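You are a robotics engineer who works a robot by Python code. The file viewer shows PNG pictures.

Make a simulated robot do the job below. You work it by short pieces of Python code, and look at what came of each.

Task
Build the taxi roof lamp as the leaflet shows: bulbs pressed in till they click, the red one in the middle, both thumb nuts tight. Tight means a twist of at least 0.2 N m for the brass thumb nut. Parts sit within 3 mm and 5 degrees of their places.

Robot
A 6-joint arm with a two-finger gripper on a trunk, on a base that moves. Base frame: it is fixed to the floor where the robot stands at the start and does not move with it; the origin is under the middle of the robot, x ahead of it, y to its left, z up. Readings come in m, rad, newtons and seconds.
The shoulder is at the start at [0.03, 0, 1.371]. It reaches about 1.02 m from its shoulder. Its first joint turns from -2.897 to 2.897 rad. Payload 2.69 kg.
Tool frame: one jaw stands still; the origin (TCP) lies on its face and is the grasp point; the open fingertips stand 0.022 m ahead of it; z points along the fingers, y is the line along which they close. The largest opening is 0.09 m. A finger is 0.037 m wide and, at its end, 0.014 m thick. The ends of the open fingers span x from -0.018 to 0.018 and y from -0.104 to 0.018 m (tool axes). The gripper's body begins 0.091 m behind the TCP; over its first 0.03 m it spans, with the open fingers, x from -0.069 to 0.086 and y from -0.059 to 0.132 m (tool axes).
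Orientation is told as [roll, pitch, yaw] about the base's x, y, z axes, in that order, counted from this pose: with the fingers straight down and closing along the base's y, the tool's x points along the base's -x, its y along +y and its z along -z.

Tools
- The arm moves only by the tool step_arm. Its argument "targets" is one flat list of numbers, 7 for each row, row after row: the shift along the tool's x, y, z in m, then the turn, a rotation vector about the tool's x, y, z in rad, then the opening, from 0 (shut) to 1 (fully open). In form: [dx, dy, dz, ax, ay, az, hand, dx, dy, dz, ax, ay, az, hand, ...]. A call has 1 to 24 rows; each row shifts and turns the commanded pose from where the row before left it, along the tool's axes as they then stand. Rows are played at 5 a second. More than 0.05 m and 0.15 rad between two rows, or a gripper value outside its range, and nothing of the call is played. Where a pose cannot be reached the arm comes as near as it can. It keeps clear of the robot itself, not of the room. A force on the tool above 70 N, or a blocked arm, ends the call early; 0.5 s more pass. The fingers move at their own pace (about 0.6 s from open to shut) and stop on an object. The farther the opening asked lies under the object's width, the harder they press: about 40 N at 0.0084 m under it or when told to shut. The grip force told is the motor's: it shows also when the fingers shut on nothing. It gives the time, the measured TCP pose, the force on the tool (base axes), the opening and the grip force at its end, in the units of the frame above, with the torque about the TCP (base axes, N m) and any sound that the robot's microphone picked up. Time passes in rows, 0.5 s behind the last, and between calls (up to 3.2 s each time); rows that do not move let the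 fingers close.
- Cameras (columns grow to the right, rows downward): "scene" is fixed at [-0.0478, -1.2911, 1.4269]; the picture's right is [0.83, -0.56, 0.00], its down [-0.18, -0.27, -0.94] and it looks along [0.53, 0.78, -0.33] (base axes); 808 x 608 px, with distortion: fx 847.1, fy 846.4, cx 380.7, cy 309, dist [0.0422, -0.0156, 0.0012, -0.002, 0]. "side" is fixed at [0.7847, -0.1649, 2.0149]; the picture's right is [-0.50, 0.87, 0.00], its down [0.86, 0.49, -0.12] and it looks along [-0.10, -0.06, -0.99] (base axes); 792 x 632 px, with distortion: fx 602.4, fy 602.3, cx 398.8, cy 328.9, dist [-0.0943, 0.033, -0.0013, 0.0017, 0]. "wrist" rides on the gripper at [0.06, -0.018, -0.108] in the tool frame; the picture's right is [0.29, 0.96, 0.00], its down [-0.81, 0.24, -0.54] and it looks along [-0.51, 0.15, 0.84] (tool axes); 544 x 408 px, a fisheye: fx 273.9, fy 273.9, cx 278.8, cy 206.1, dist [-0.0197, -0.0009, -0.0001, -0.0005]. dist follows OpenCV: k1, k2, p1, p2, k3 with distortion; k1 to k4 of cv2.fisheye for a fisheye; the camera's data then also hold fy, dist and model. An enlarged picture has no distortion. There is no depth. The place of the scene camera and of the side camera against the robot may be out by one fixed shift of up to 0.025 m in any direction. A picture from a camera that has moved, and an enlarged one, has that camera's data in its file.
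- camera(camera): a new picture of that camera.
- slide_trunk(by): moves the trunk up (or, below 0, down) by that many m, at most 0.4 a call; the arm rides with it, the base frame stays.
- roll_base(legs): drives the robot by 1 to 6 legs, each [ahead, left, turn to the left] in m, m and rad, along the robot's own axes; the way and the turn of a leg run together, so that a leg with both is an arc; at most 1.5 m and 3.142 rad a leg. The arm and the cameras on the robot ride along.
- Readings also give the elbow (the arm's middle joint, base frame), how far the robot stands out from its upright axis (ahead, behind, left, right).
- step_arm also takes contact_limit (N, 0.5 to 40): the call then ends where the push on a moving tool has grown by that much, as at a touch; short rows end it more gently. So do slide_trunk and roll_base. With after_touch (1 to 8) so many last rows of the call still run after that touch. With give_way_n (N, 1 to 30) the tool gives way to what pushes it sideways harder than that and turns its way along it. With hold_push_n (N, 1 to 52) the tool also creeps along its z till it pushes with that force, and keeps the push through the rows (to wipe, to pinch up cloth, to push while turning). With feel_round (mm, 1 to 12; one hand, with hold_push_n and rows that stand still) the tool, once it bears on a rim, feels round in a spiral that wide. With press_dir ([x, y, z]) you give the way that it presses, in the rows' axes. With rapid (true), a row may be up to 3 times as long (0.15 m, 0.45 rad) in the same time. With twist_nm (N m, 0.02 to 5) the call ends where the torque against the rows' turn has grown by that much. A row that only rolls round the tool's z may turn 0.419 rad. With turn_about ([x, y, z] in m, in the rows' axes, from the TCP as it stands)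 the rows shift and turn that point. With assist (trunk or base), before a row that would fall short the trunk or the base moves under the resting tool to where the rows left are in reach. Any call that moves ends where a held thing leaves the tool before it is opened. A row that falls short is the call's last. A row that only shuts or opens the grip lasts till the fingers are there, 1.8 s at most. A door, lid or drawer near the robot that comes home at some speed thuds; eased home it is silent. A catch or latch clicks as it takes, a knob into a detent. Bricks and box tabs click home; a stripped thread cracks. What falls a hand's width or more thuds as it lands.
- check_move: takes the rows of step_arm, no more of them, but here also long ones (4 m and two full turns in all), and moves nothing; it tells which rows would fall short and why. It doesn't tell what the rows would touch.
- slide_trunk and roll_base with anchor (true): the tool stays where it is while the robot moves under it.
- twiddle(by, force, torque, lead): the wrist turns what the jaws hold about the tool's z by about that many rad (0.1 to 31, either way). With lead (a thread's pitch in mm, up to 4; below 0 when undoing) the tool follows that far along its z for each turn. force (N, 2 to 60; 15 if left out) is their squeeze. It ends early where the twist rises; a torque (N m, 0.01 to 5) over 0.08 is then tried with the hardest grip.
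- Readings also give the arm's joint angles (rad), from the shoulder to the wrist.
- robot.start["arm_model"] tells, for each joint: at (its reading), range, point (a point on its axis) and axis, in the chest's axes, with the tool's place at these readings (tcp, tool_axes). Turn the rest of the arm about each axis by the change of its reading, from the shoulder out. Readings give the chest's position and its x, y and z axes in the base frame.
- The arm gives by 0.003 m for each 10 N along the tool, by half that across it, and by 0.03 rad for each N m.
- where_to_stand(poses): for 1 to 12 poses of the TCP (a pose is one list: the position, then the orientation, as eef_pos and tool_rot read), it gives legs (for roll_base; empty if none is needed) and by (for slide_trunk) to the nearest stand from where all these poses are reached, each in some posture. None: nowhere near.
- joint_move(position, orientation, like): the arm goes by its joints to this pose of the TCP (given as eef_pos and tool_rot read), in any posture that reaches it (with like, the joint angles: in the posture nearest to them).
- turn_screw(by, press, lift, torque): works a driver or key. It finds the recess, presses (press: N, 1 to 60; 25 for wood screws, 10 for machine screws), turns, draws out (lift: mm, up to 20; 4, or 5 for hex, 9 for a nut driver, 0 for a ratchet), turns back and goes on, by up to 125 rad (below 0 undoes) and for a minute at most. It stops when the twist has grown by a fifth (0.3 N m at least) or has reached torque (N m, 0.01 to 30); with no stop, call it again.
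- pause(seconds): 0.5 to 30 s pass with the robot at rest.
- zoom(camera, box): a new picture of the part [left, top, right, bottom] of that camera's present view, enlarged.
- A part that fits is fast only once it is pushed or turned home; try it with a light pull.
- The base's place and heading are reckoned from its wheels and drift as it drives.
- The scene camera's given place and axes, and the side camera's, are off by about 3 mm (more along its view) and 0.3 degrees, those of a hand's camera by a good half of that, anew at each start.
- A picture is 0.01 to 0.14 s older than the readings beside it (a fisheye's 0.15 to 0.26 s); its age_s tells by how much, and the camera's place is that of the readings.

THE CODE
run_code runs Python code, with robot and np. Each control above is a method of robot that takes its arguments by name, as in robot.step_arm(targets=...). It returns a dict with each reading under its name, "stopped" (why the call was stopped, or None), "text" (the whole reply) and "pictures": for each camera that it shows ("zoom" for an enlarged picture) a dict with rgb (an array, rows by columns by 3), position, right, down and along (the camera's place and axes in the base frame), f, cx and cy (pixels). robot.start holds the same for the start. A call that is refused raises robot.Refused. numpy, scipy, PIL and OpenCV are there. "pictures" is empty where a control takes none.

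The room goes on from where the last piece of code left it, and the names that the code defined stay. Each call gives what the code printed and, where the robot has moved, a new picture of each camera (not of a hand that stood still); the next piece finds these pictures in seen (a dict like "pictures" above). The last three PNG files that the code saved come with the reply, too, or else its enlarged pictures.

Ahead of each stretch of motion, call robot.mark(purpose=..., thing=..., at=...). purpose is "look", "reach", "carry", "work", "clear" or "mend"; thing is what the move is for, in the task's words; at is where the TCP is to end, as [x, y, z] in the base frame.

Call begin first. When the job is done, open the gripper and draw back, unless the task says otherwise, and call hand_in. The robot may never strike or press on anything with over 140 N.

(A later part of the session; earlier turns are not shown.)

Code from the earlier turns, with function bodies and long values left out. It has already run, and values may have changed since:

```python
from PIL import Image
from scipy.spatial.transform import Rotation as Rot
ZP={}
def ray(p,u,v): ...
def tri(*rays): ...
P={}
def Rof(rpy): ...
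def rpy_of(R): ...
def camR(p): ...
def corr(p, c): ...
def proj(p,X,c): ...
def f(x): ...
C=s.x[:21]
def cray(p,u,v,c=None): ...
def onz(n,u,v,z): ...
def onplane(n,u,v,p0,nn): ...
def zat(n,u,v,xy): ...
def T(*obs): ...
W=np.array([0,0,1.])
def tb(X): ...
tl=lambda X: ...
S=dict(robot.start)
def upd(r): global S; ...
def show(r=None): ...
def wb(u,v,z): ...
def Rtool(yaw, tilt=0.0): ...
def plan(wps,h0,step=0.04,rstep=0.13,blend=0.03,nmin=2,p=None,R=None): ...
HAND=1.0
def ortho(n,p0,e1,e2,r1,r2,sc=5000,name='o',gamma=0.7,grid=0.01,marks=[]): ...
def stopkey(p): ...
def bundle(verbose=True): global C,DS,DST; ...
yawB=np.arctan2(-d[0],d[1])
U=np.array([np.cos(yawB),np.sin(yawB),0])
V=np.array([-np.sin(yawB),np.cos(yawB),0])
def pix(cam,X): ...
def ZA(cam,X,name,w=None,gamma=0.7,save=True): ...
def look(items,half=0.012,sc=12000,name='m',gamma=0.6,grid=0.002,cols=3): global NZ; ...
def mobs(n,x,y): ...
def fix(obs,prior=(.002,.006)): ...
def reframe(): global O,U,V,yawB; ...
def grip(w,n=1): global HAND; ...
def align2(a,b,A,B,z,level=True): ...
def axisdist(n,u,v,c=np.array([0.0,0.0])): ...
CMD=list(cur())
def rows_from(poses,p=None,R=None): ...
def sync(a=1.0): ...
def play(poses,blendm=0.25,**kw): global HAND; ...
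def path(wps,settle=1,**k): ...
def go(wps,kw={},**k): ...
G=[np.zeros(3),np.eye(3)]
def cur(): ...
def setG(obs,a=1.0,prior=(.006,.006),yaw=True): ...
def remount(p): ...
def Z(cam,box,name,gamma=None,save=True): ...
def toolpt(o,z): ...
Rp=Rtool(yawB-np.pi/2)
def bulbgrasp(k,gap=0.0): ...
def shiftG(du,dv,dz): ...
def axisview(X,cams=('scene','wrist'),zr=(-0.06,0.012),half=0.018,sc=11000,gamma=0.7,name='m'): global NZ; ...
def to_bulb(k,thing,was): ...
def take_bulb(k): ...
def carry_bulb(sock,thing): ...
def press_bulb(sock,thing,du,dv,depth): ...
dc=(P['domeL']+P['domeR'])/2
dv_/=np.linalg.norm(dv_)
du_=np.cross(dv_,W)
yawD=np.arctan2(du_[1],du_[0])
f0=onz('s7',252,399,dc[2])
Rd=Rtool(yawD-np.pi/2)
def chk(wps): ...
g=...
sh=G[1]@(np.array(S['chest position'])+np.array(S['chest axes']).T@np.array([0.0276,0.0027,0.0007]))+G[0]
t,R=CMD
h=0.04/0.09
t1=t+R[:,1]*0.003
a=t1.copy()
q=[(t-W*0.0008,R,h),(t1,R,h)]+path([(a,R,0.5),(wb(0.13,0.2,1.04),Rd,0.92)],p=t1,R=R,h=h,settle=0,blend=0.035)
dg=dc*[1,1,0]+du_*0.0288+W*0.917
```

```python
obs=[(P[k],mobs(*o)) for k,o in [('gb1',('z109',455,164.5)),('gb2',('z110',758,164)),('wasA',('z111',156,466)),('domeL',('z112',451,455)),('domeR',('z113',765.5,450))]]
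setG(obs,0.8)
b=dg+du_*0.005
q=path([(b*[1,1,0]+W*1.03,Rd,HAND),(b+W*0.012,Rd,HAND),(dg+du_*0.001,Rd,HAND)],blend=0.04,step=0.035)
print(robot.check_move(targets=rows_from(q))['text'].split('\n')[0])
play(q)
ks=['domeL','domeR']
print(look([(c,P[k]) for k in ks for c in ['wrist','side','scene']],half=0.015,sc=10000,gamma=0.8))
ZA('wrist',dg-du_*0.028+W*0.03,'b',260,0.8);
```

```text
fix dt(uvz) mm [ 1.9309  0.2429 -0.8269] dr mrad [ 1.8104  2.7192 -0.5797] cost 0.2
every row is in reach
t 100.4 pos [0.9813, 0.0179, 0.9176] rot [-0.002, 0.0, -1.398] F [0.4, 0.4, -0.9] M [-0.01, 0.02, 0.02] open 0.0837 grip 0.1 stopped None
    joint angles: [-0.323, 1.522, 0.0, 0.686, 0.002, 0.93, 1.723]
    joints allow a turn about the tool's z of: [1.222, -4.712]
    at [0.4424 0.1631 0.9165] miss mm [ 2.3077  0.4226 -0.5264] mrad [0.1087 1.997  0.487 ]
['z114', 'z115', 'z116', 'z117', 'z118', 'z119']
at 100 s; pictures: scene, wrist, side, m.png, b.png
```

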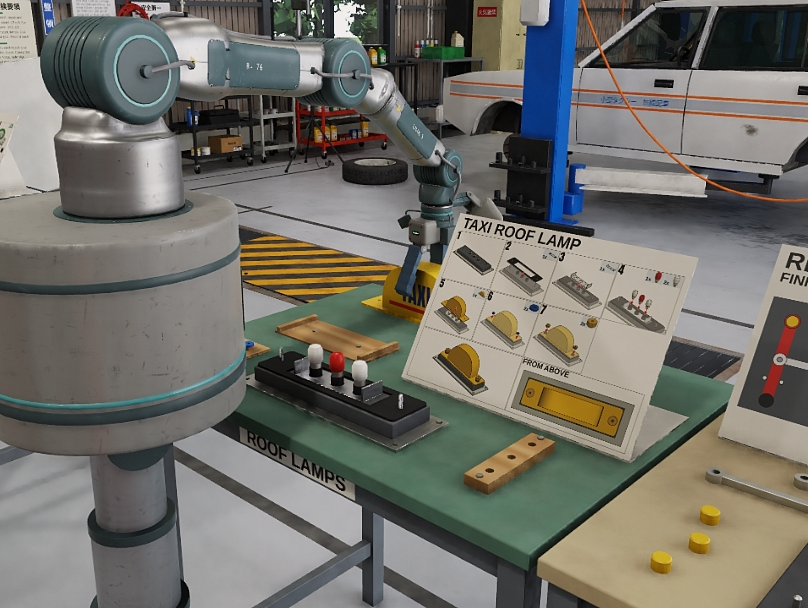

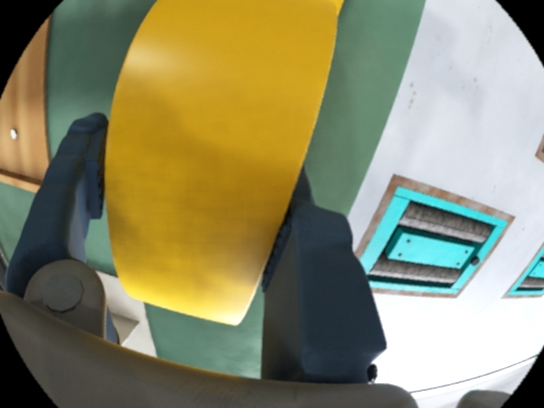

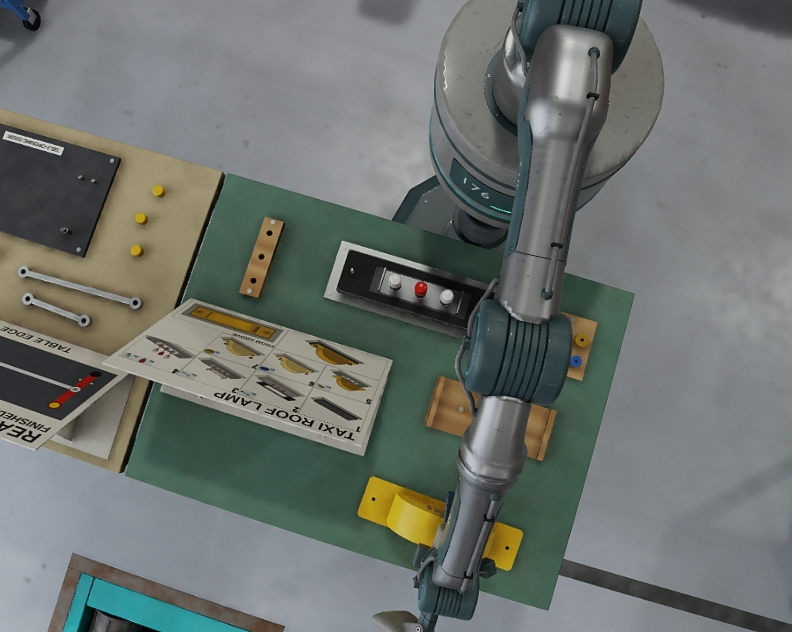

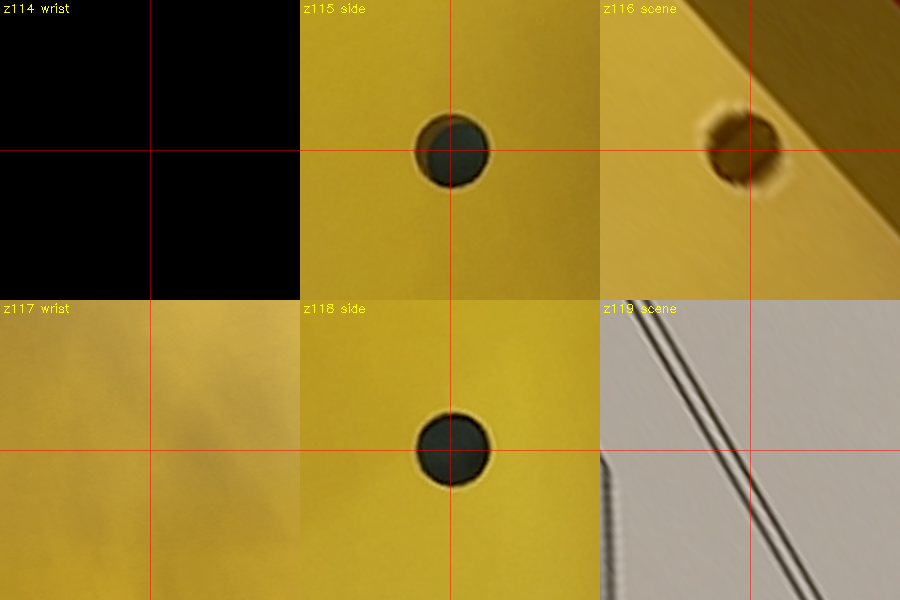

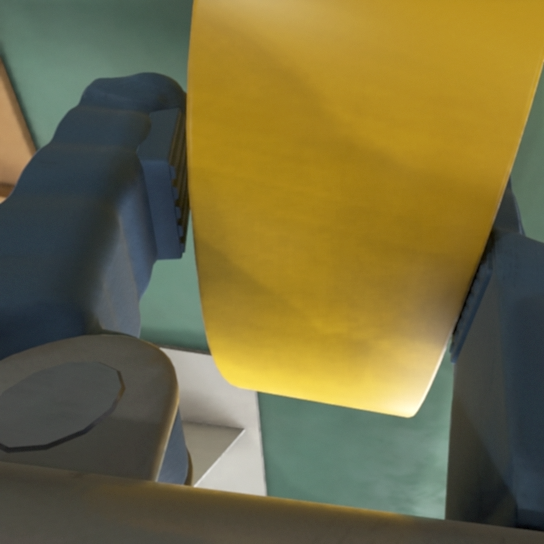

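```python
t,R=cur()
e=[R.T@(onz('b',*uv,0.958)-t) for uv in [(476,275),(192,235)]];print(e)
gap=-e[0][1];print(gap)
t,R=CMD;t1=t-R[:,1]*np.clip(gap-0.0008,0,0.003)
play([(t1,R,0.075/0.09),(t1,R,0.066/0.09),(t1,R,0.055/0.09),(t1,R,0.055/0.09)])
print(look([(c,P[k]) for k in ks for c in ['side','scene']],half=0.015,sc=10000,gamma=0.8,cols=2))
ZA('wrist',dg-du_*0.028+W*0.03,'b',260,0.8);ZA('scene',dg-du_*0.028+W*0.0,'a',None,0.8);
```

```text
[array([ 0.0112, -0.0013, -0.0415]), array([ 0.0042, -0.06  , -0.0414])]
0.0012840140468110336
t 102.0 pos [0.9799, 0.0181, 0.9179] rot [-0.004, 0.0, -1.398] F [-1.1, 0.2, 2.7] M [0.02, -0.01, 0.03] open 0.0657 grip 36.8 stopped None
    mean force: [-0.76, -0.84, 2.29]
    joint angles: [-0.321, 1.522, 0.0, 0.689, 0.0, 0.93, 1.723]
    joints allow a turn about the tool's z of: [1.222, -4.712]
    at [0.4411 0.1636 0.9168] miss mm [ 0.895   0.8004 -0.0951] mrad [0.1902 3.4948 0.3653]
['z120', 'z121', 'z122', 'z123']
at 102 s; pictures: scene, wrist, side, m.png, b.png, a.png
```

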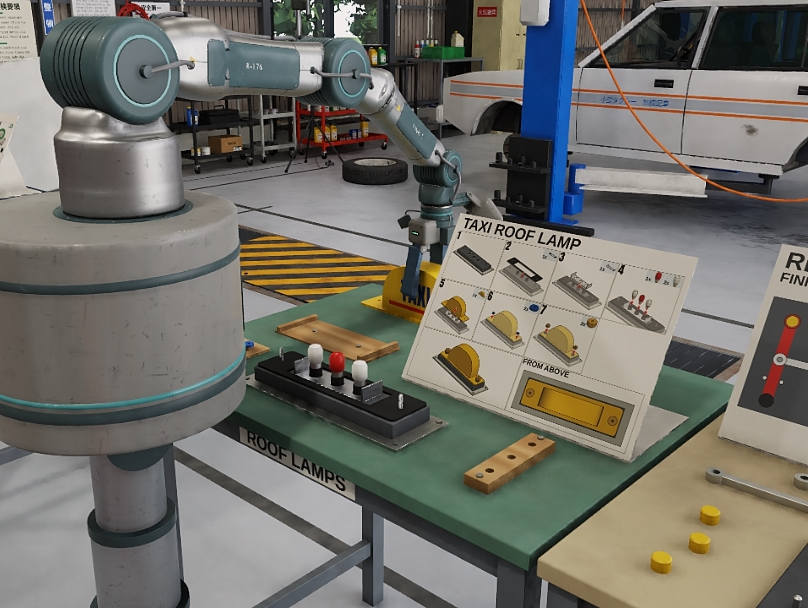

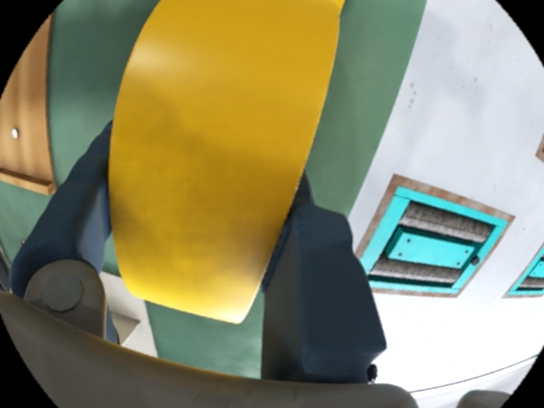

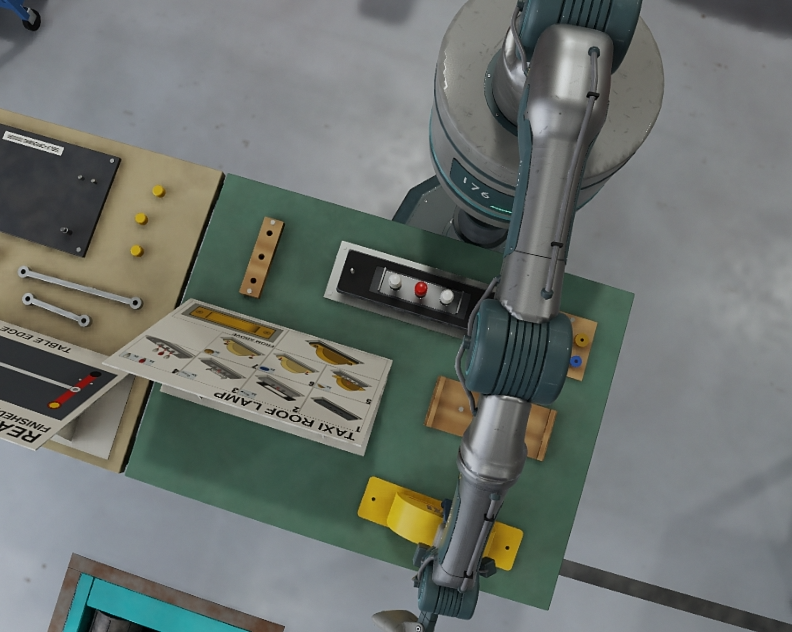

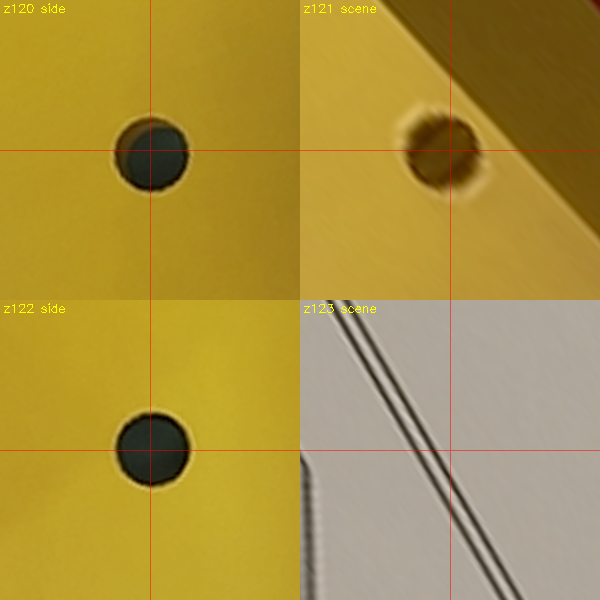

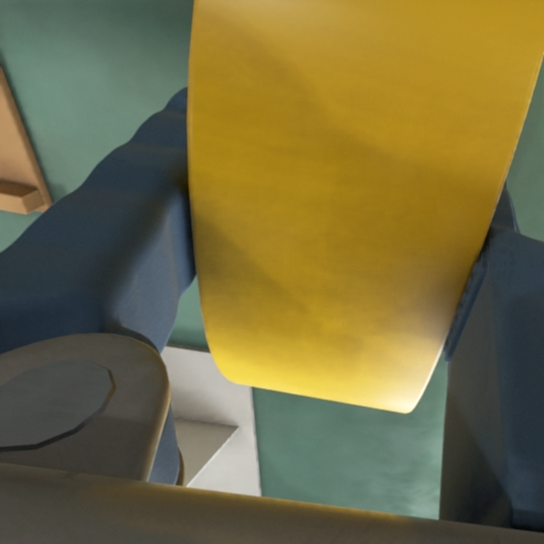

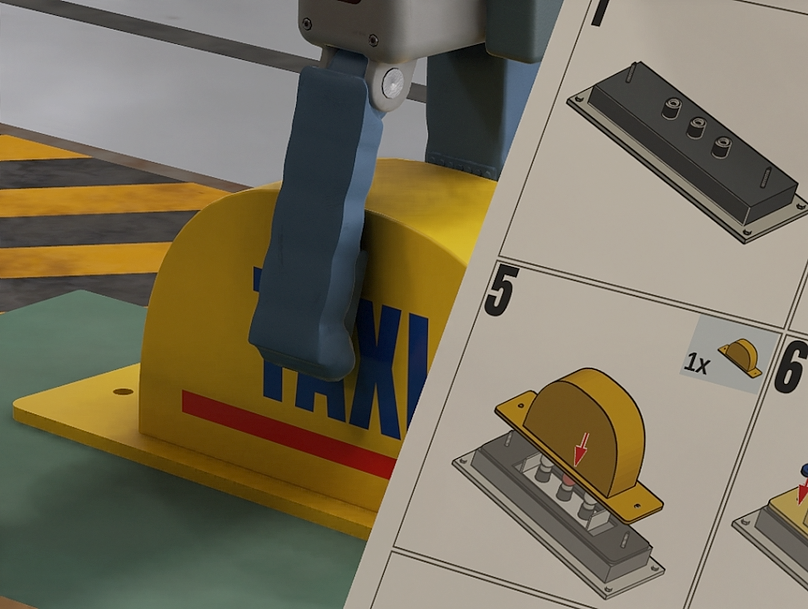

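```python
t,R=cur();DH=[R.T@(P[k]-t) for k in ['domeL','domeR']];print(DH)
t,R=CMD
tg=wb(0.0285,0.0,0.921+0.0632)
robot.mark(purpose='carry',thing='dome',at=list(tg-W*0.0315))
zc=1.03
q=path([(t+W*0.05,R,HAND),(wb(0.39,0.215,zc),Rp,HAND),(wb(0.10,0.215,zc),Rp,HAND),(wb(0.0285,0.0,zc),Rp,HAND),(tg,Rp,HAND)],step=0.033,blend=0.045,settle=2)
for x in q: print(tb(x[0]),end=' ')
print(len(q))
play(q)
hL=P['studL']*[1,1,0]+W*0.921;hR=P['studR']*[1,1,0]+W*0.921
print(look([(c,h) for h in (hL,hR) for c in ['side','scene']],half=0.0125,gamma=0.8,cols=2))
ZA('scene',P['studL'],'a',None,0.7);ZA('scene',P['studR'],'b',None,0.7);
```

```text
[array([ 0.1343, -0.0304,  0.0633]), array([-0.1363, -0.0305,  0.0633])]
[0.4404 0.163  0.9296] [0.4395 0.1639 0.9545] [0.4297 0.174  0.98  ] [0.4131 0.1912 1.0011] [0.3935 0.2052 1.0181] [0.3685 0.2131 1.0277] [0.3382 0.215  1.03  ] [0.3063 0.215  1.03  ] [0.2744 0.215  1.03  ] [0.2425 0.215  1.03  ] [0.2106 0.215  1.03  ] [0.1787 0.215  1.03  ] [0.1468 0.215  1.03  ] [0.1183 0.2102 1.03  ] [0.0976 0.1947 1.03  ] [0.0845 0.1685 1.03  ] [0.0745 0.1382 1.03  ] [0.0644 0.108  1.03  ] [0.0543 0.0777 1.03  ] [0.0443 0.0474 1.03  ] [0.0343 0.0174 1.0297] [0.0288 0.0008 1.0152] [ 0.0285 -0.      0.9948] [ 0.0285 -0.      0.9842] [ 0.0285 -0.      0.9842] [ 0.0285 -0.      0.9842] 26
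t 109.1 pos [0.6149, -0.2348, 0.9834] rot [0.002, 0.003, -1.342] F [0.5, -0.4, -2.1] M [0.05, -0.06, 0.0] open 0.0653 grip 36.8 stopped None
    mean force: [0.12, 0.12, -2.01]
    joint angles: [0.059, 0.878, 0.0, 2.395, -0.033, -0.133, 1.316]
    joints allow a turn about the tool's z of: [1.745, -4.363]
    at [ 0.0285 -0.0007  0.9823] miss mm [ 0.0107 -0.7224 -1.9264] mrad [ 3.0018 -1.9972  1.8472]
['z124', 'z125', 'z126', 'z127']
at 109 s; pictures: scene, wrist, side, m.png, a.png, b.png
```

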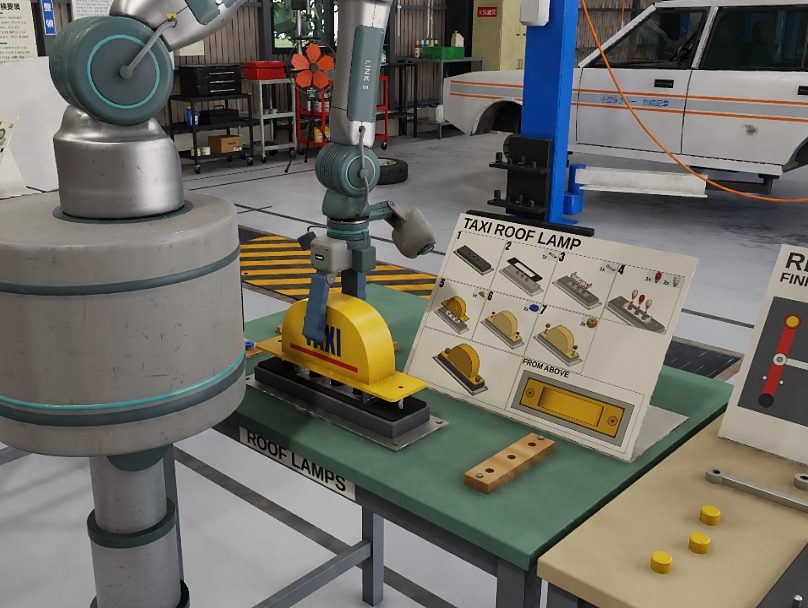

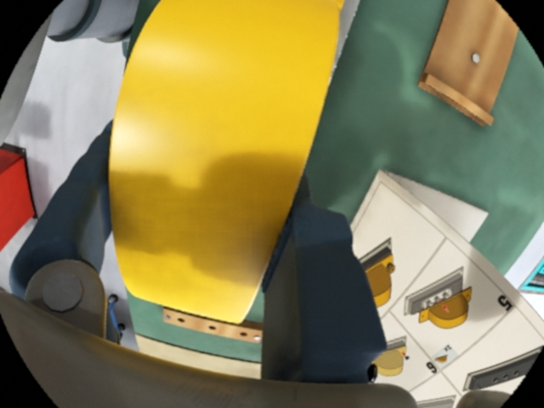

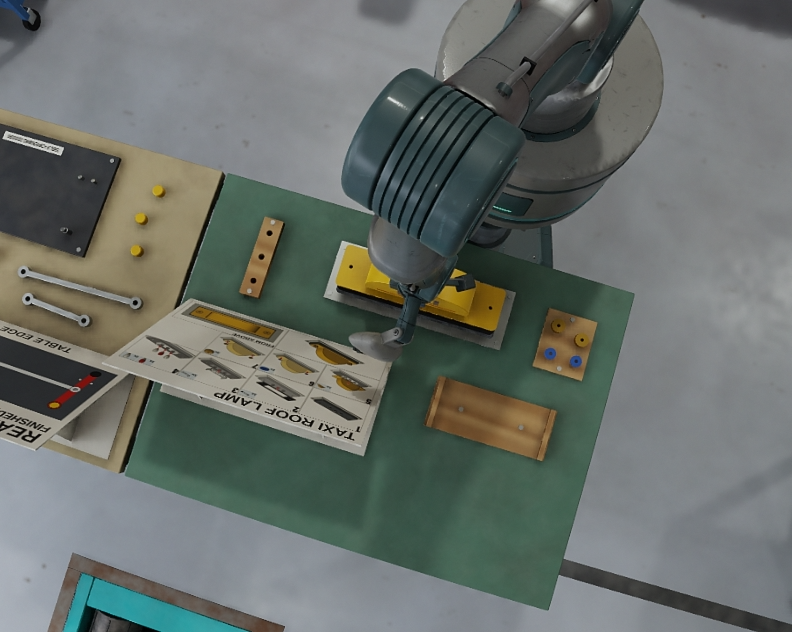

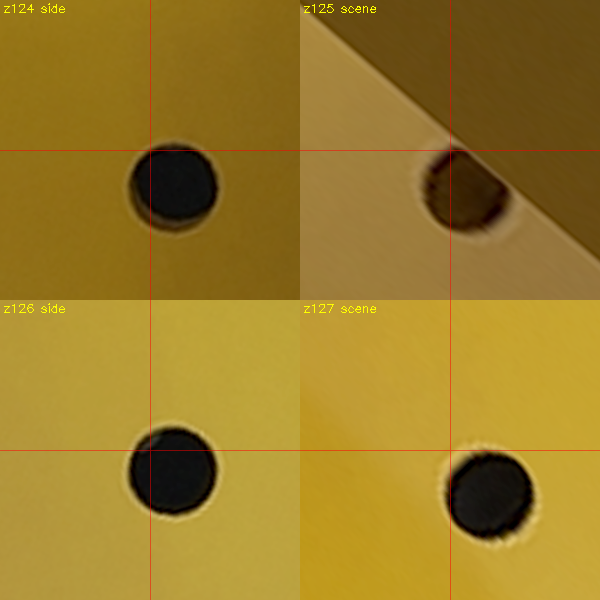

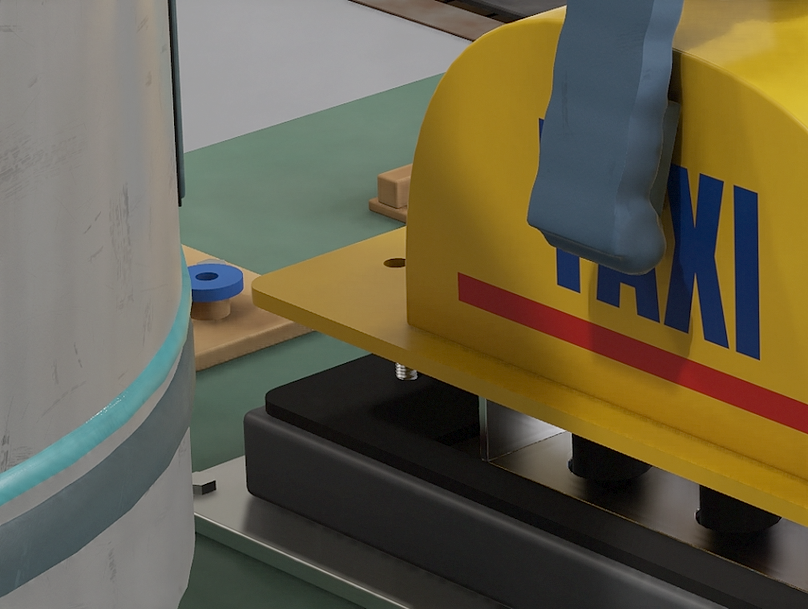

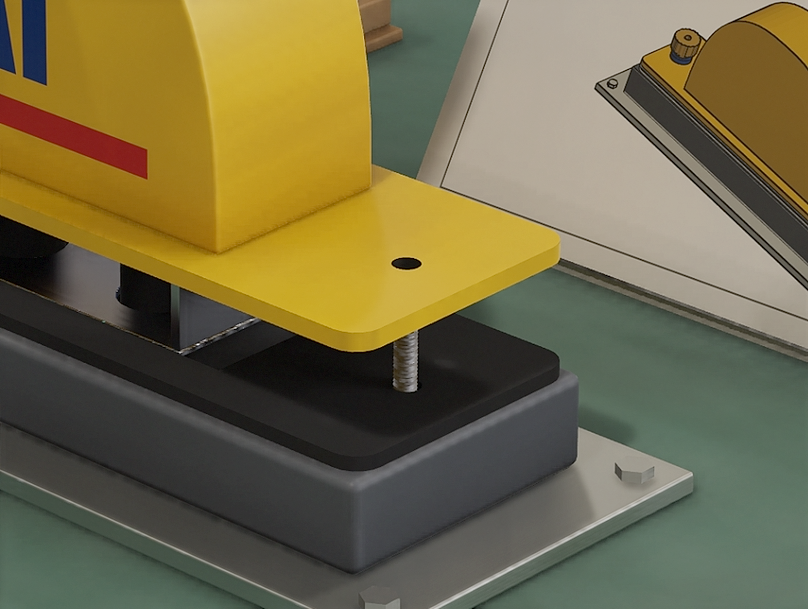

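```python
a=T(mobs('z124',174,187),mobs('z125',466,190));b=T(mobs('z126',173,471),mobs('z127',489,495))
print(tb(a[0]),a[1],tb(b[0]),b[1],tb(P['studL']),tb(P['studR']))
def align2(a,b,A,B,z,level=True,gain=1.0):
    t,R=CMD;d=a-b;D=(A-B)*[1,1,0]
    if not level: d=d*[1,1,0]
    dR=Rot.from_rotvec(gain*Rot.align_vectors([D/np.linalg.norm(D)],[d/np.linalg.norm(d)])[0].as_rotvec())
    m=(a+b)/2;M=(A+B)/2*[1,1,0]+W*z;M=m+(M-m)*[gain,gain,1]
    print('shift',(tb(M)-tb(m))*1000,'turn',dR.as_rotvec()@np.array([U,V,W]).T)
    return M+dR.apply(t-m),dR.as_matrix()@R
t2,R2=align2(a[0],b[0],P['studL'],P['studR'],0.9152,gain=0.85)
go([(t2,R2,HAND)],step=0.005,nmin=3,settle=1)
hL[2]=hR[2]=0.9152
print(look([(c,h) for h in (hL,hR) for c in ['side','scene']],half=0.0125,gamma=0.8,cols=2))
```

```text
[-0.0034  0.1336  0.9211] [0.0003 0.0003] [-0.0021 -0.137   0.92  ] [0.0002 0.0002] [-0.0001  0.1354  0.9073] [-0.0001 -0.135   0.9074]
shift [ 2.271   1.5824 -5.3396] turn [-0.0032  0.     -0.004 ]
t 110.1 pos [0.6167, -0.2324, 0.9783] rot [0.0, 0.005, -1.351] F [0.0, 0.2, -1.9] M [0.02, -0.07, -0.01] open 0.0653 grip 36.5 stopped None
    joint angles: [0.052, 0.894, 0.0, 2.382, -0.033, -0.136, 1.333]
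    joints allow a turn about the tool's z of: [1.745, -4.363]
    at [0.0308 0.0012 0.9772] miss mm [ 0.0248 -0.2699 -1.2003] mrad [ 7.4794  0.4645 -3.6227]
['z128', 'z129', 'z130', 'z131']
at 110 s; pictures: scene, wrist, side, m.png
```

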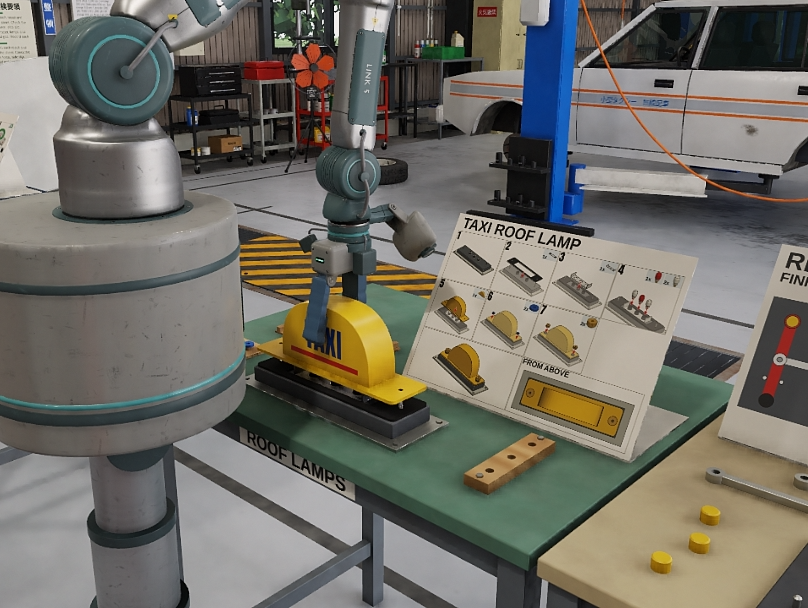

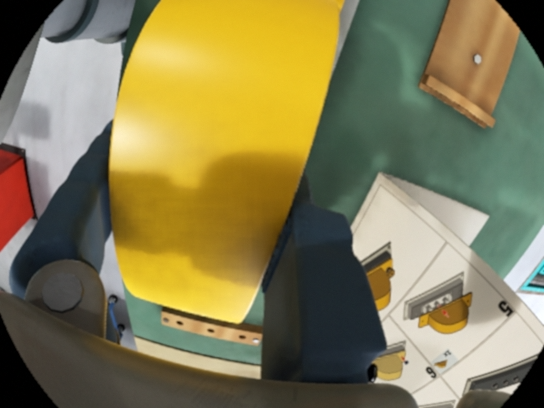

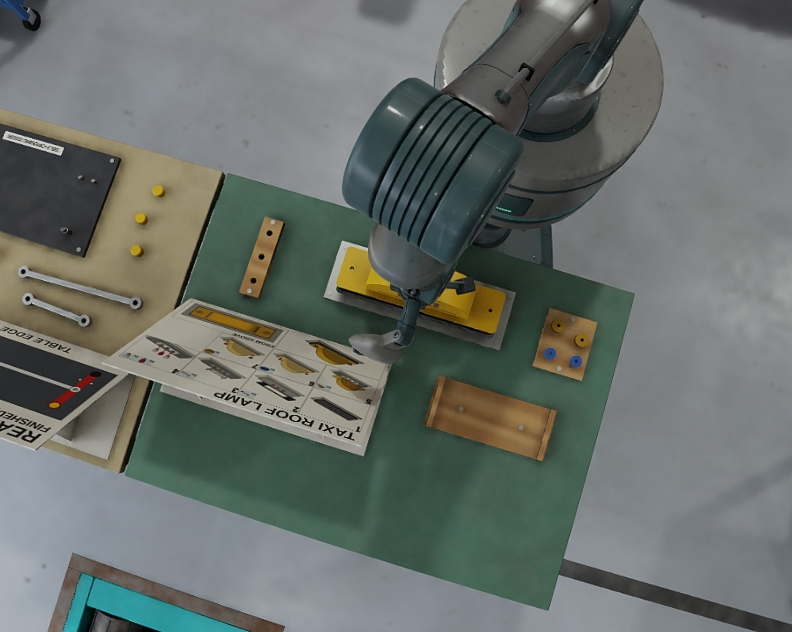

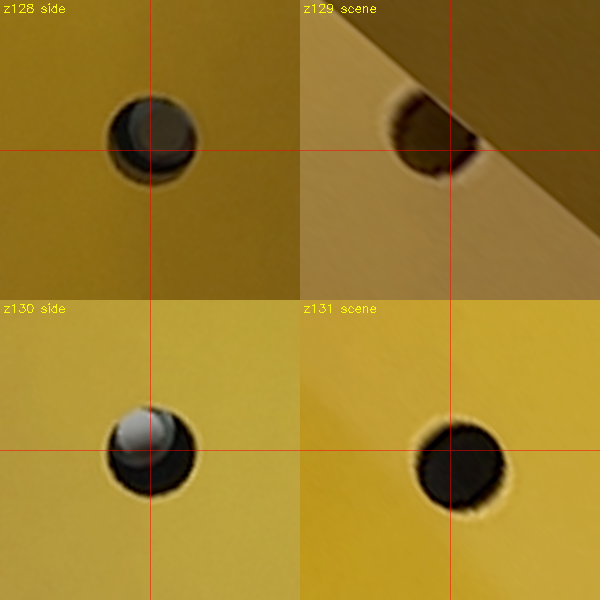

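```python
t,R=CMD;t2=t-U*0.0002
play([(t2-W*d,R,HAND) for d in (0.0015,0.0035,0.006,0.010,0.014,0.018,0.021,0.023,0.0245,0.026,0.027)],contact_limit=5)
hL[2]=hR[2]=0.8905
print(look([(c,h) for h in (hL,hR) for c in ['side','scene']],half=0.0125,gamma=0.8,cols=2))
ZA('scene',P['studL'],'a',None,0.7);ZA('scene',P['studR'],'b',None,0.7);
```

```text
t 112.8 pos [0.6156, -0.2323, 0.9542] rot [0.0, 0.002, -1.349] F [0.2, 0.1, -2.5] M [0.02, -0.07, 0.05] open 0.0653 grip 36.1 stopped stopped in row 11: the force on the tool changed by as much as was asked; the commanded pose now lies on the row's line, as far along as the tool got
    joint angles: [0.049, 0.965, 0.0, 2.353, -0.005, -0.18, 1.307]
    joints allow a turn about the tool's z of: [1.745, -4.363]
    stopped in row 11: the force on the tool changed by as much as was asked; the commanded pose now lies on the row's line, as far along as the tool got
    at [0.0298 0.0016 0.9531] miss mm [-0.8307  0.1425  1.9998] mrad [ 2.6092  0.3684 -0.7176]
['z132', 'z133', 'z134', 'z135']
at 113 s; pictures: scene, wrist, side, m.png, a.png, b.png
```

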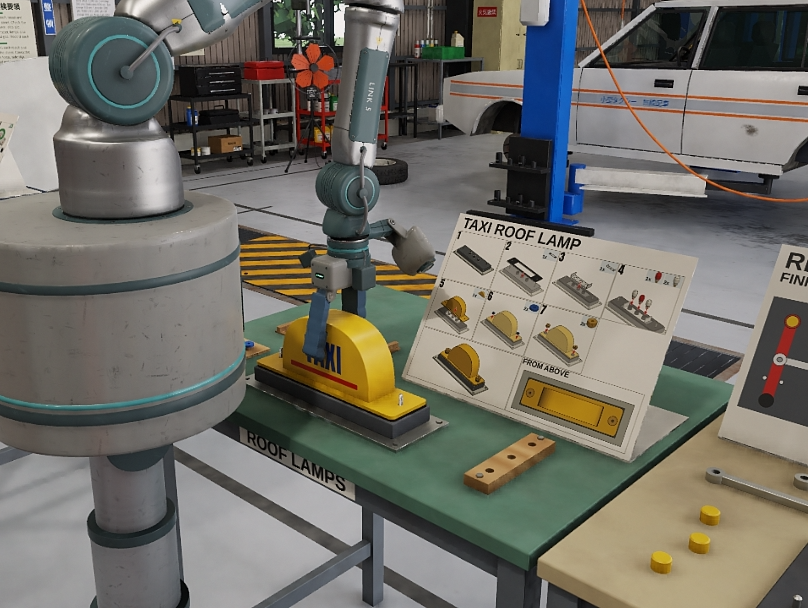

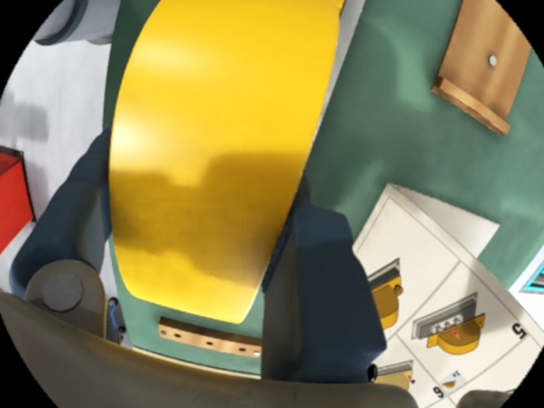

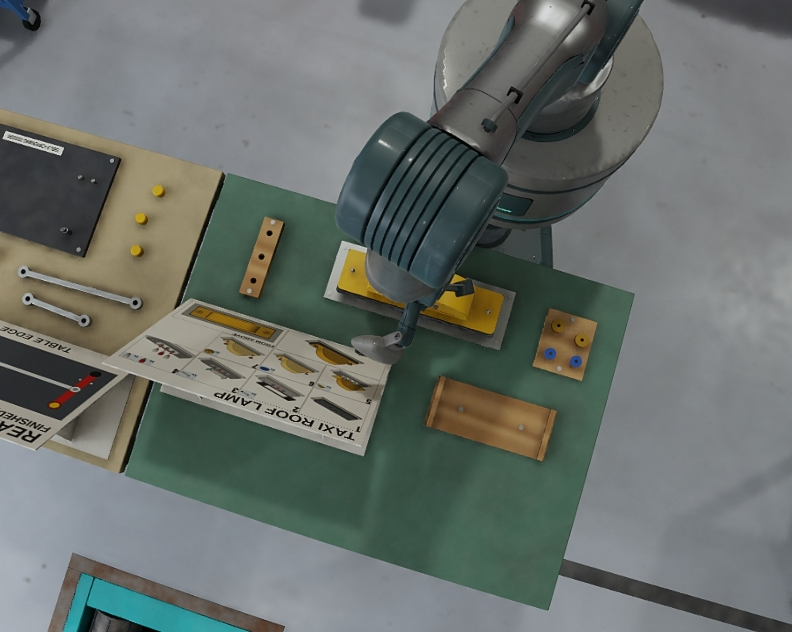

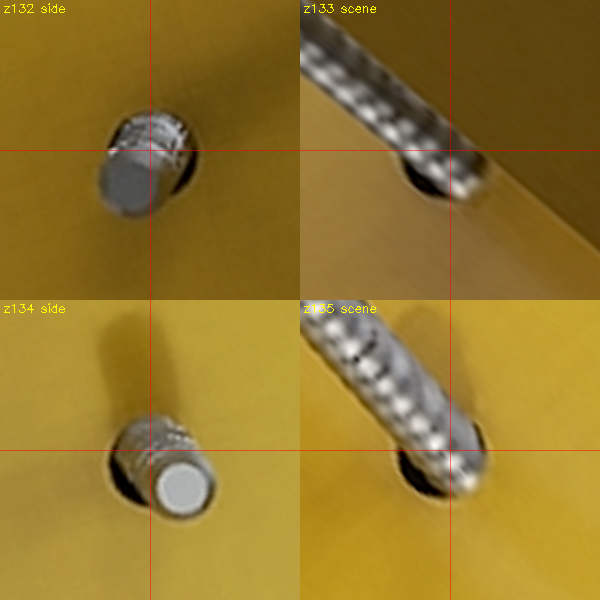

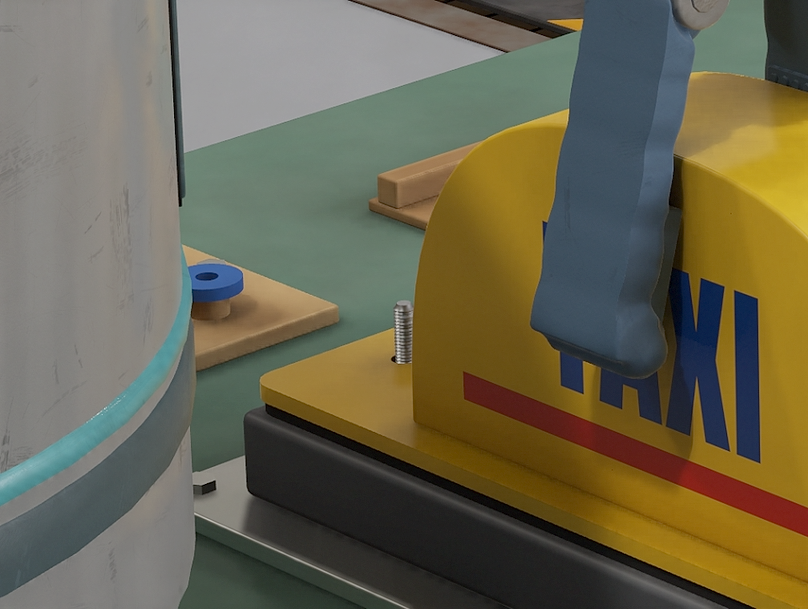

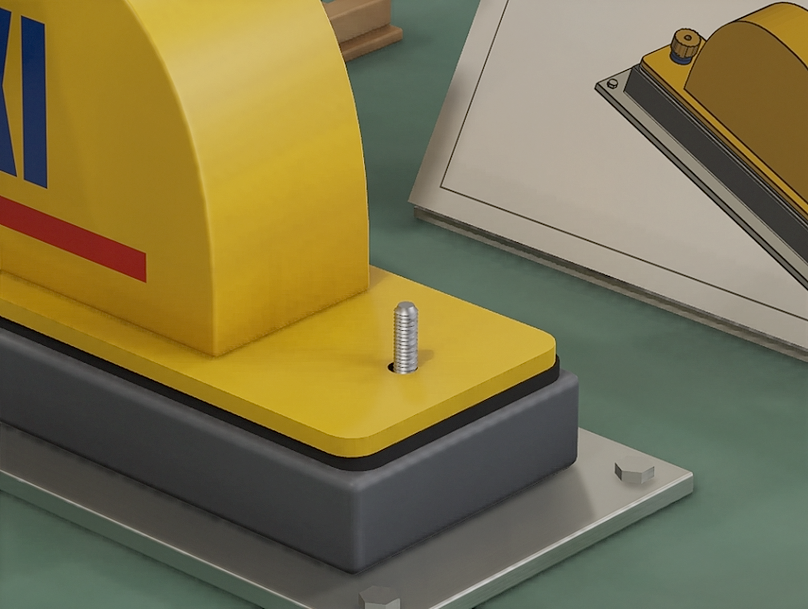

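```python
ims=[]
for k in ['wasA','nutA']:
    o,_=corr(ZP['s3'],C);n=(P[k]-o)*[1,1,0];n/=np.linalg.norm(n)
    ims.append(ortho('s3',P[k],np.cross(n,W),-W,(-0.018,0.018),(-0.008,0.024),sc=13000,name=None,gamma=0.7,grid=0.005))
Image.fromarray(np.hstack(ims)).save('o.png')
for k in ['wasA','wasB','nutA','nutB','trayBolt']: print(k,tb(P[k]))
print('tray top',tb(T(('s3',313,429),('t3',291,111))[0]),tb(T(('s3',626,317),('t3',193,454))[0]))
ims=[ortho('t3',P[k],-V,-U,(-0.016,0.016),(-0.016,0.016),sc=8000,name=None,grid=0.005) for k in ['wasA','wasB','nutA','nutB']]
Image.fromarray(np.hstack(ims)).save('o2.png')
o,_=corr(ZP['s2'],C);n=(P['studR']-o)*[1,1,0];n/=np.linalg.norm(n)
im=ortho('s2',P['studR'],np.cross(n,W),-W,(-0.001,0.001),(0.004,0.025),sc=20000,name=None,grid=None).mean((1,2))
F=abs(np.fft.rfft((im-im.mean())*np.hanning(len(im)),8192));fr=np.fft.rfftfreq(8192,0.05);m=fr>0.4;print('pitch',1/fr[m][F[m].argmax()])
```

```text
wasA [0.0384 0.2747 0.867 ]
wasB [0.0384 0.3268 0.867 ]
nutA [-0.0178  0.2747  0.8713]
nutB [-0.004   0.326   0.8712]
trayBolt [-0.0398  0.301   0.8579]
tray top [-0.0492  0.2509  0.8542] [0.0702 0.2505 0.855 ]
pitch 1.0063882063882064
at 113 s; pictures: o.png, o2.png
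```

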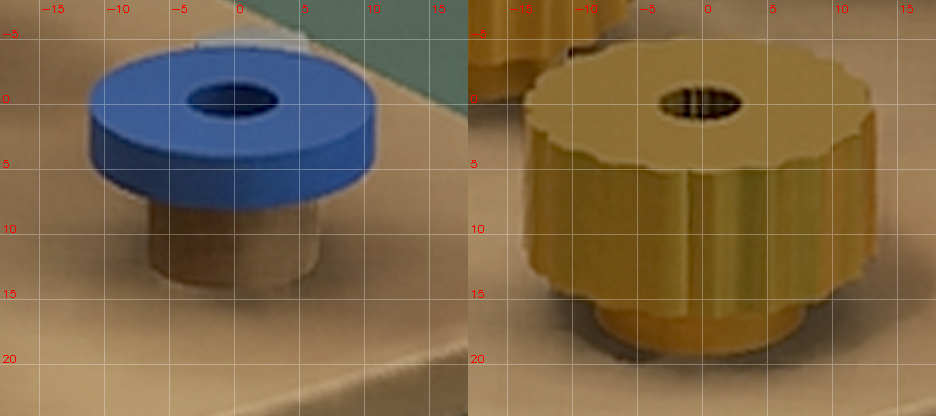

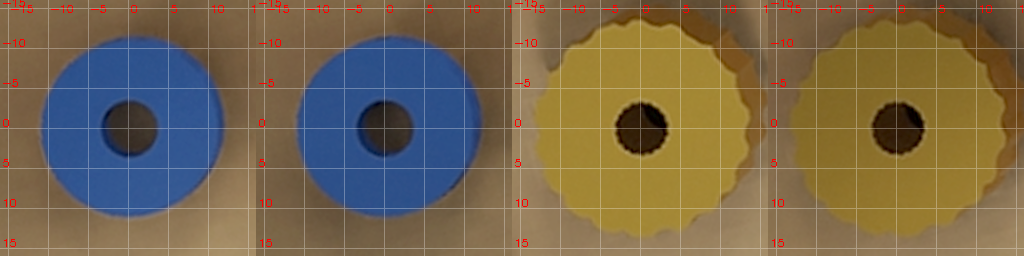

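```python
def Rphi(phi,tilt=0): return Rtool(yawB+np.radians(phi-270),np.radians(tilt))
def wgrasp(k,R,gap=0.0):
    e=R[:,1]*[1,1,0];e/=np.linalg.norm(e)
    return P[k]+e*(0.011+gap)-R[:,2]*0.0114
Rw=Rphi(180,11);print(tb(wgrasp('wasA',Rw)),tb(wgrasp('wasA',Rw)+Rw@np.array([0,0,.0213])))
shiftG(-0.8,-0.3,0.5)
t,R=CMD;h=0.08/0.09;hw=0.031/0.09
t1=t+R[:,1]*0.004;a=t1.copy();a[2]=1.04
g=wgrasp('wasA',Rw,0.003)
q0=[(t,R,h),(t1,R,h)]
q=path([(a,R,h),(wb(0.05,0.15,1.035),Rphi(180,5),0.55),(g*[1,1,0]+W*0.96,Rw,hw),(g+W*0.018,Rw,hw)],p=t1,R=R,h=h,settle=1,blend=0.025)
print(len(q0+q));print(robot.check_move(targets=rows_from(q0+q))['text'].split('\n')[0])
for x in q: print(tb(x[0]),round(x[2],2))
```

```text
[0.0472 0.2747 0.8782] [0.0512 0.2747 0.8573]
16
every row is in reach
[0.033  0.0012 0.9695] 0.89
[0.033  0.0012 1.0013] 0.89
[0.0337 0.008  1.0341] 0.89
[0.0376 0.0418 1.0386] 0.8
[0.0421 0.0813 1.0373] 0.71
[0.0467 0.1208 1.036 ] 0.62
[0.0498 0.1586 1.0286] 0.54
[0.0501 0.193  1.0091] 0.48
[0.0501 0.2271 0.9886] 0.42
[0.0502 0.2605 0.9677] 0.37
[0.0502 0.2747 0.936 ] 0.34
[0.0502 0.2747 0.9095] 0.34
[0.0502 0.2747 0.8962] 0.34
[0.0502 0.2747 0.8962] 0.34
at 113 s; pictures: scene, wrist, side
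```

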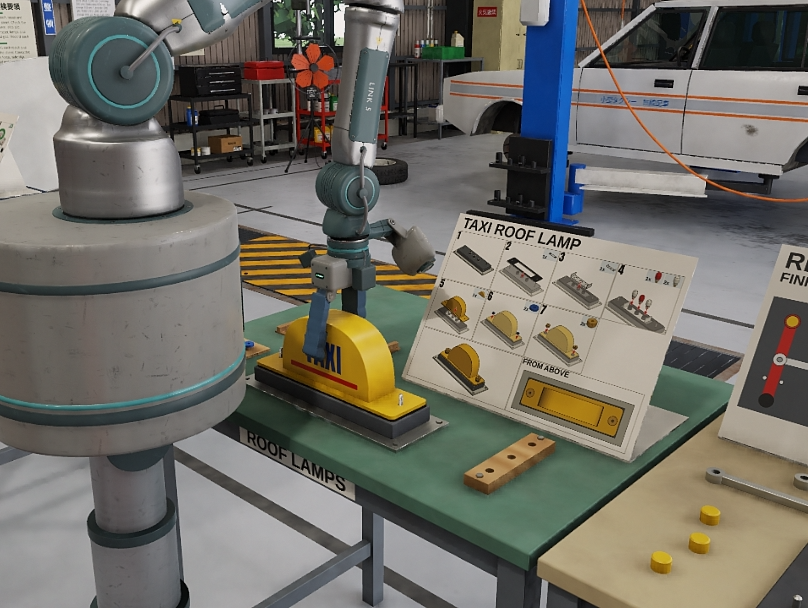

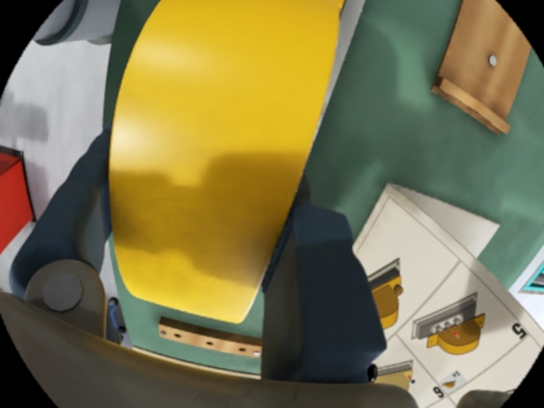

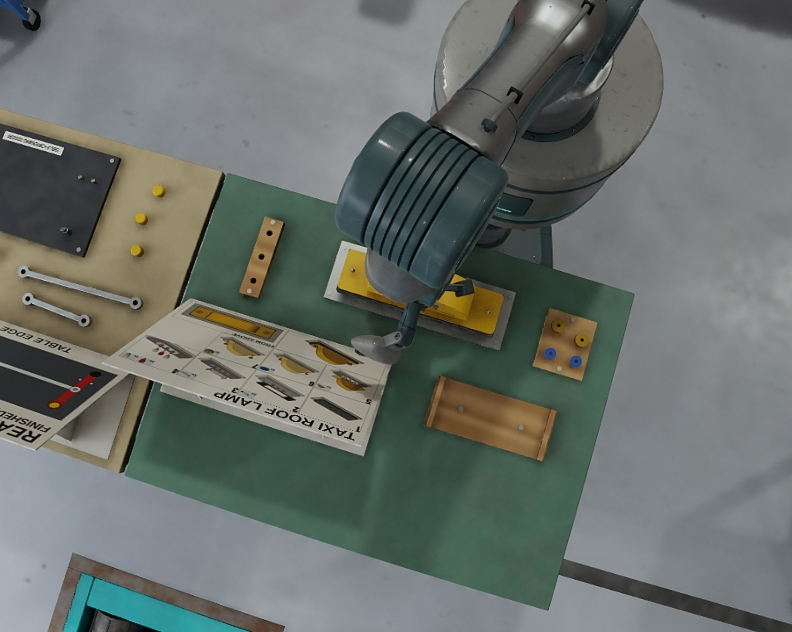

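```python
robot.mark(purpose='clear',thing='dome',at=list(a))
play(q0,blendm=0)
robot.mark(purpose='reach',thing='washer',at=list(wgrasp('wasA',Rw)))
play(q)
ks=['wasA','wasB','nutB']
print(look([('wrist',P[k]) for k in ks],half=0.015,sc=10000,gamma=0.8))
```

```text
t 113.7 pos [0.6202, -0.2313, 0.9544] rot [0.0, 0.002, -1.349] F [-0.8, 0.9, -0.3] M [0.0, 0.02, 0.0] open 0.0803 grip 0.1 stopped None
    joint angles: [0.047, 0.963, 0.0, 2.34, -0.007, -0.166, 1.311]
    joints allow a turn about the tool's z of: [1.745, -4.363]
    at [0.0337 0.0012 0.9538] miss mm [ 0.7071 -0.0401  0.2   ] mrad [-0. -0.  0.]
t 117.4 pos [0.5769, 0.0381, 0.8965] rot [0.192, -0.005, -1.346] F [0.7, 0.3, -0.4] M [-0.02, 0.0, -0.03] open 0.0306 grip 0.0 stopped None
    joint angles: [-0.782, 1.136, 0.0, 2.213, 0.288, -0.387, 1.854]
    joints allow a turn about the tool's z of: [1.047, -4.887]
    at [0.0521 0.2734 0.8959] miss mm [ 1.9109 -1.2587 -0.321 ] mrad [-5.     -0.0084 -2.1498]
['z136', 'z137', 'z138']
at 117 s; pictures: scene, wrist, side, m.png
```

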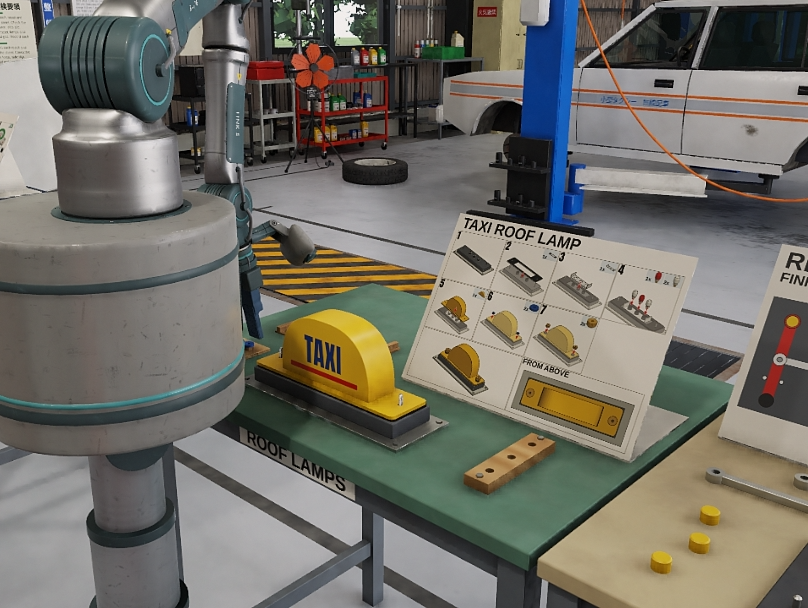

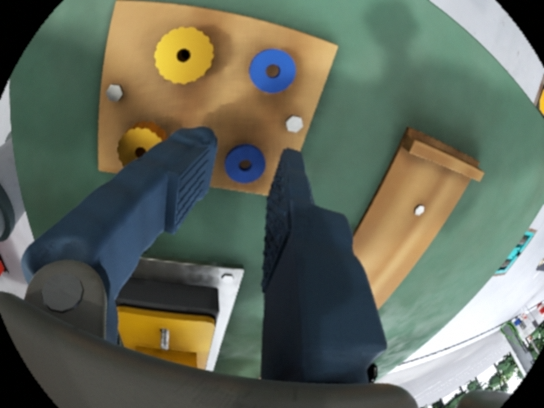

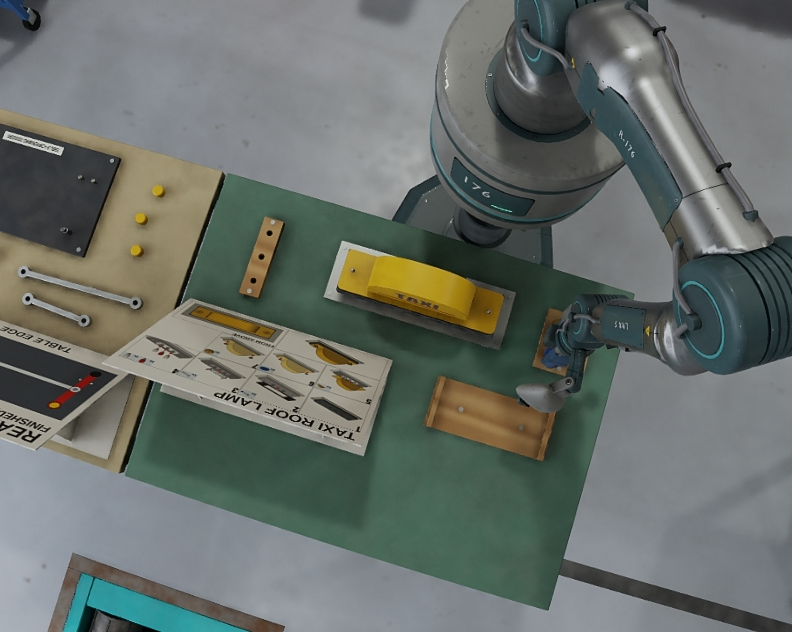

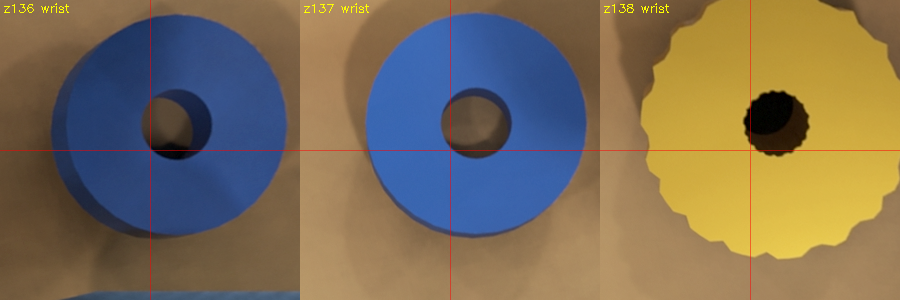

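```python
def setTrue(obs,a=0.6,prior=(.004,.003)):
    t0,_=cur();t,R=fix(obs,prior);G[0]=G[0]+a*(t-t0);print('true',tb(t),'cmd',tb(CMD[0]));CMD[0]=t.copy();return t,R
obs=[(P[k],mobs(*o)) for k,o in zip(ks,[('z136',176.5,124.5),('z137',476,123),('z138',776,123)])]
setTrue(obs)
g=wgrasp('wasA',Rw,0.0008)
go([(wgrasp('wasA',Rw,0.0018)+W*0.006,Rw,HAND),(g,Rw,HAND)],step=0.008,blend=0.003,kw=dict(contact_limit=4,blendm=0))
print(look([('wrist',P[k]) for k in ks],half=0.015,sc=10000,gamma=0.8))
ZA('wrist',P['wasA'],'b',130,0.6);ZA('scene',P['wasA'],'a',None,0.6);
```

```text
fix dt(uvz) mm [-2.605   2.6533  0.0179] dr mrad [-0.0308  0.0137  1.2749] cost 0.8
true [0.0495 0.2761 0.8959] cmd [0.0507 0.2744 0.8961]
t 119.2 pos [0.5755, 0.0356, 0.8804] rot [0.192, -0.005, -1.346] F [0.9, 0.0, 2.0] M [-0.01, 0.05, 0.03] open 0.0299 grip 0.0 stopped stopped in row 6: the force on the tool changed by as much as was asked; the commanded pose now lies on the row's line, as far along as the tool got
    joint angles: [-0.782, 1.18, 0.0, 2.19, 0.272, -0.407, 1.869]
    joints allow a turn about the tool's z of: [1.047, -4.887]
    stopped in row 6: the force on the tool changed by as much as was asked; the commanded pose now lies on the row's line, as far along as the tool got
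    at [0.0486 0.2729 0.8798] miss mm [ 0.6213 -1.7876  1.5897] mrad [-5.     -0.0084 -2.1498]
['z139', 'z140', 'z141']
at 119 s; pictures: scene, wrist, side, m.png, b.png, a.png
```

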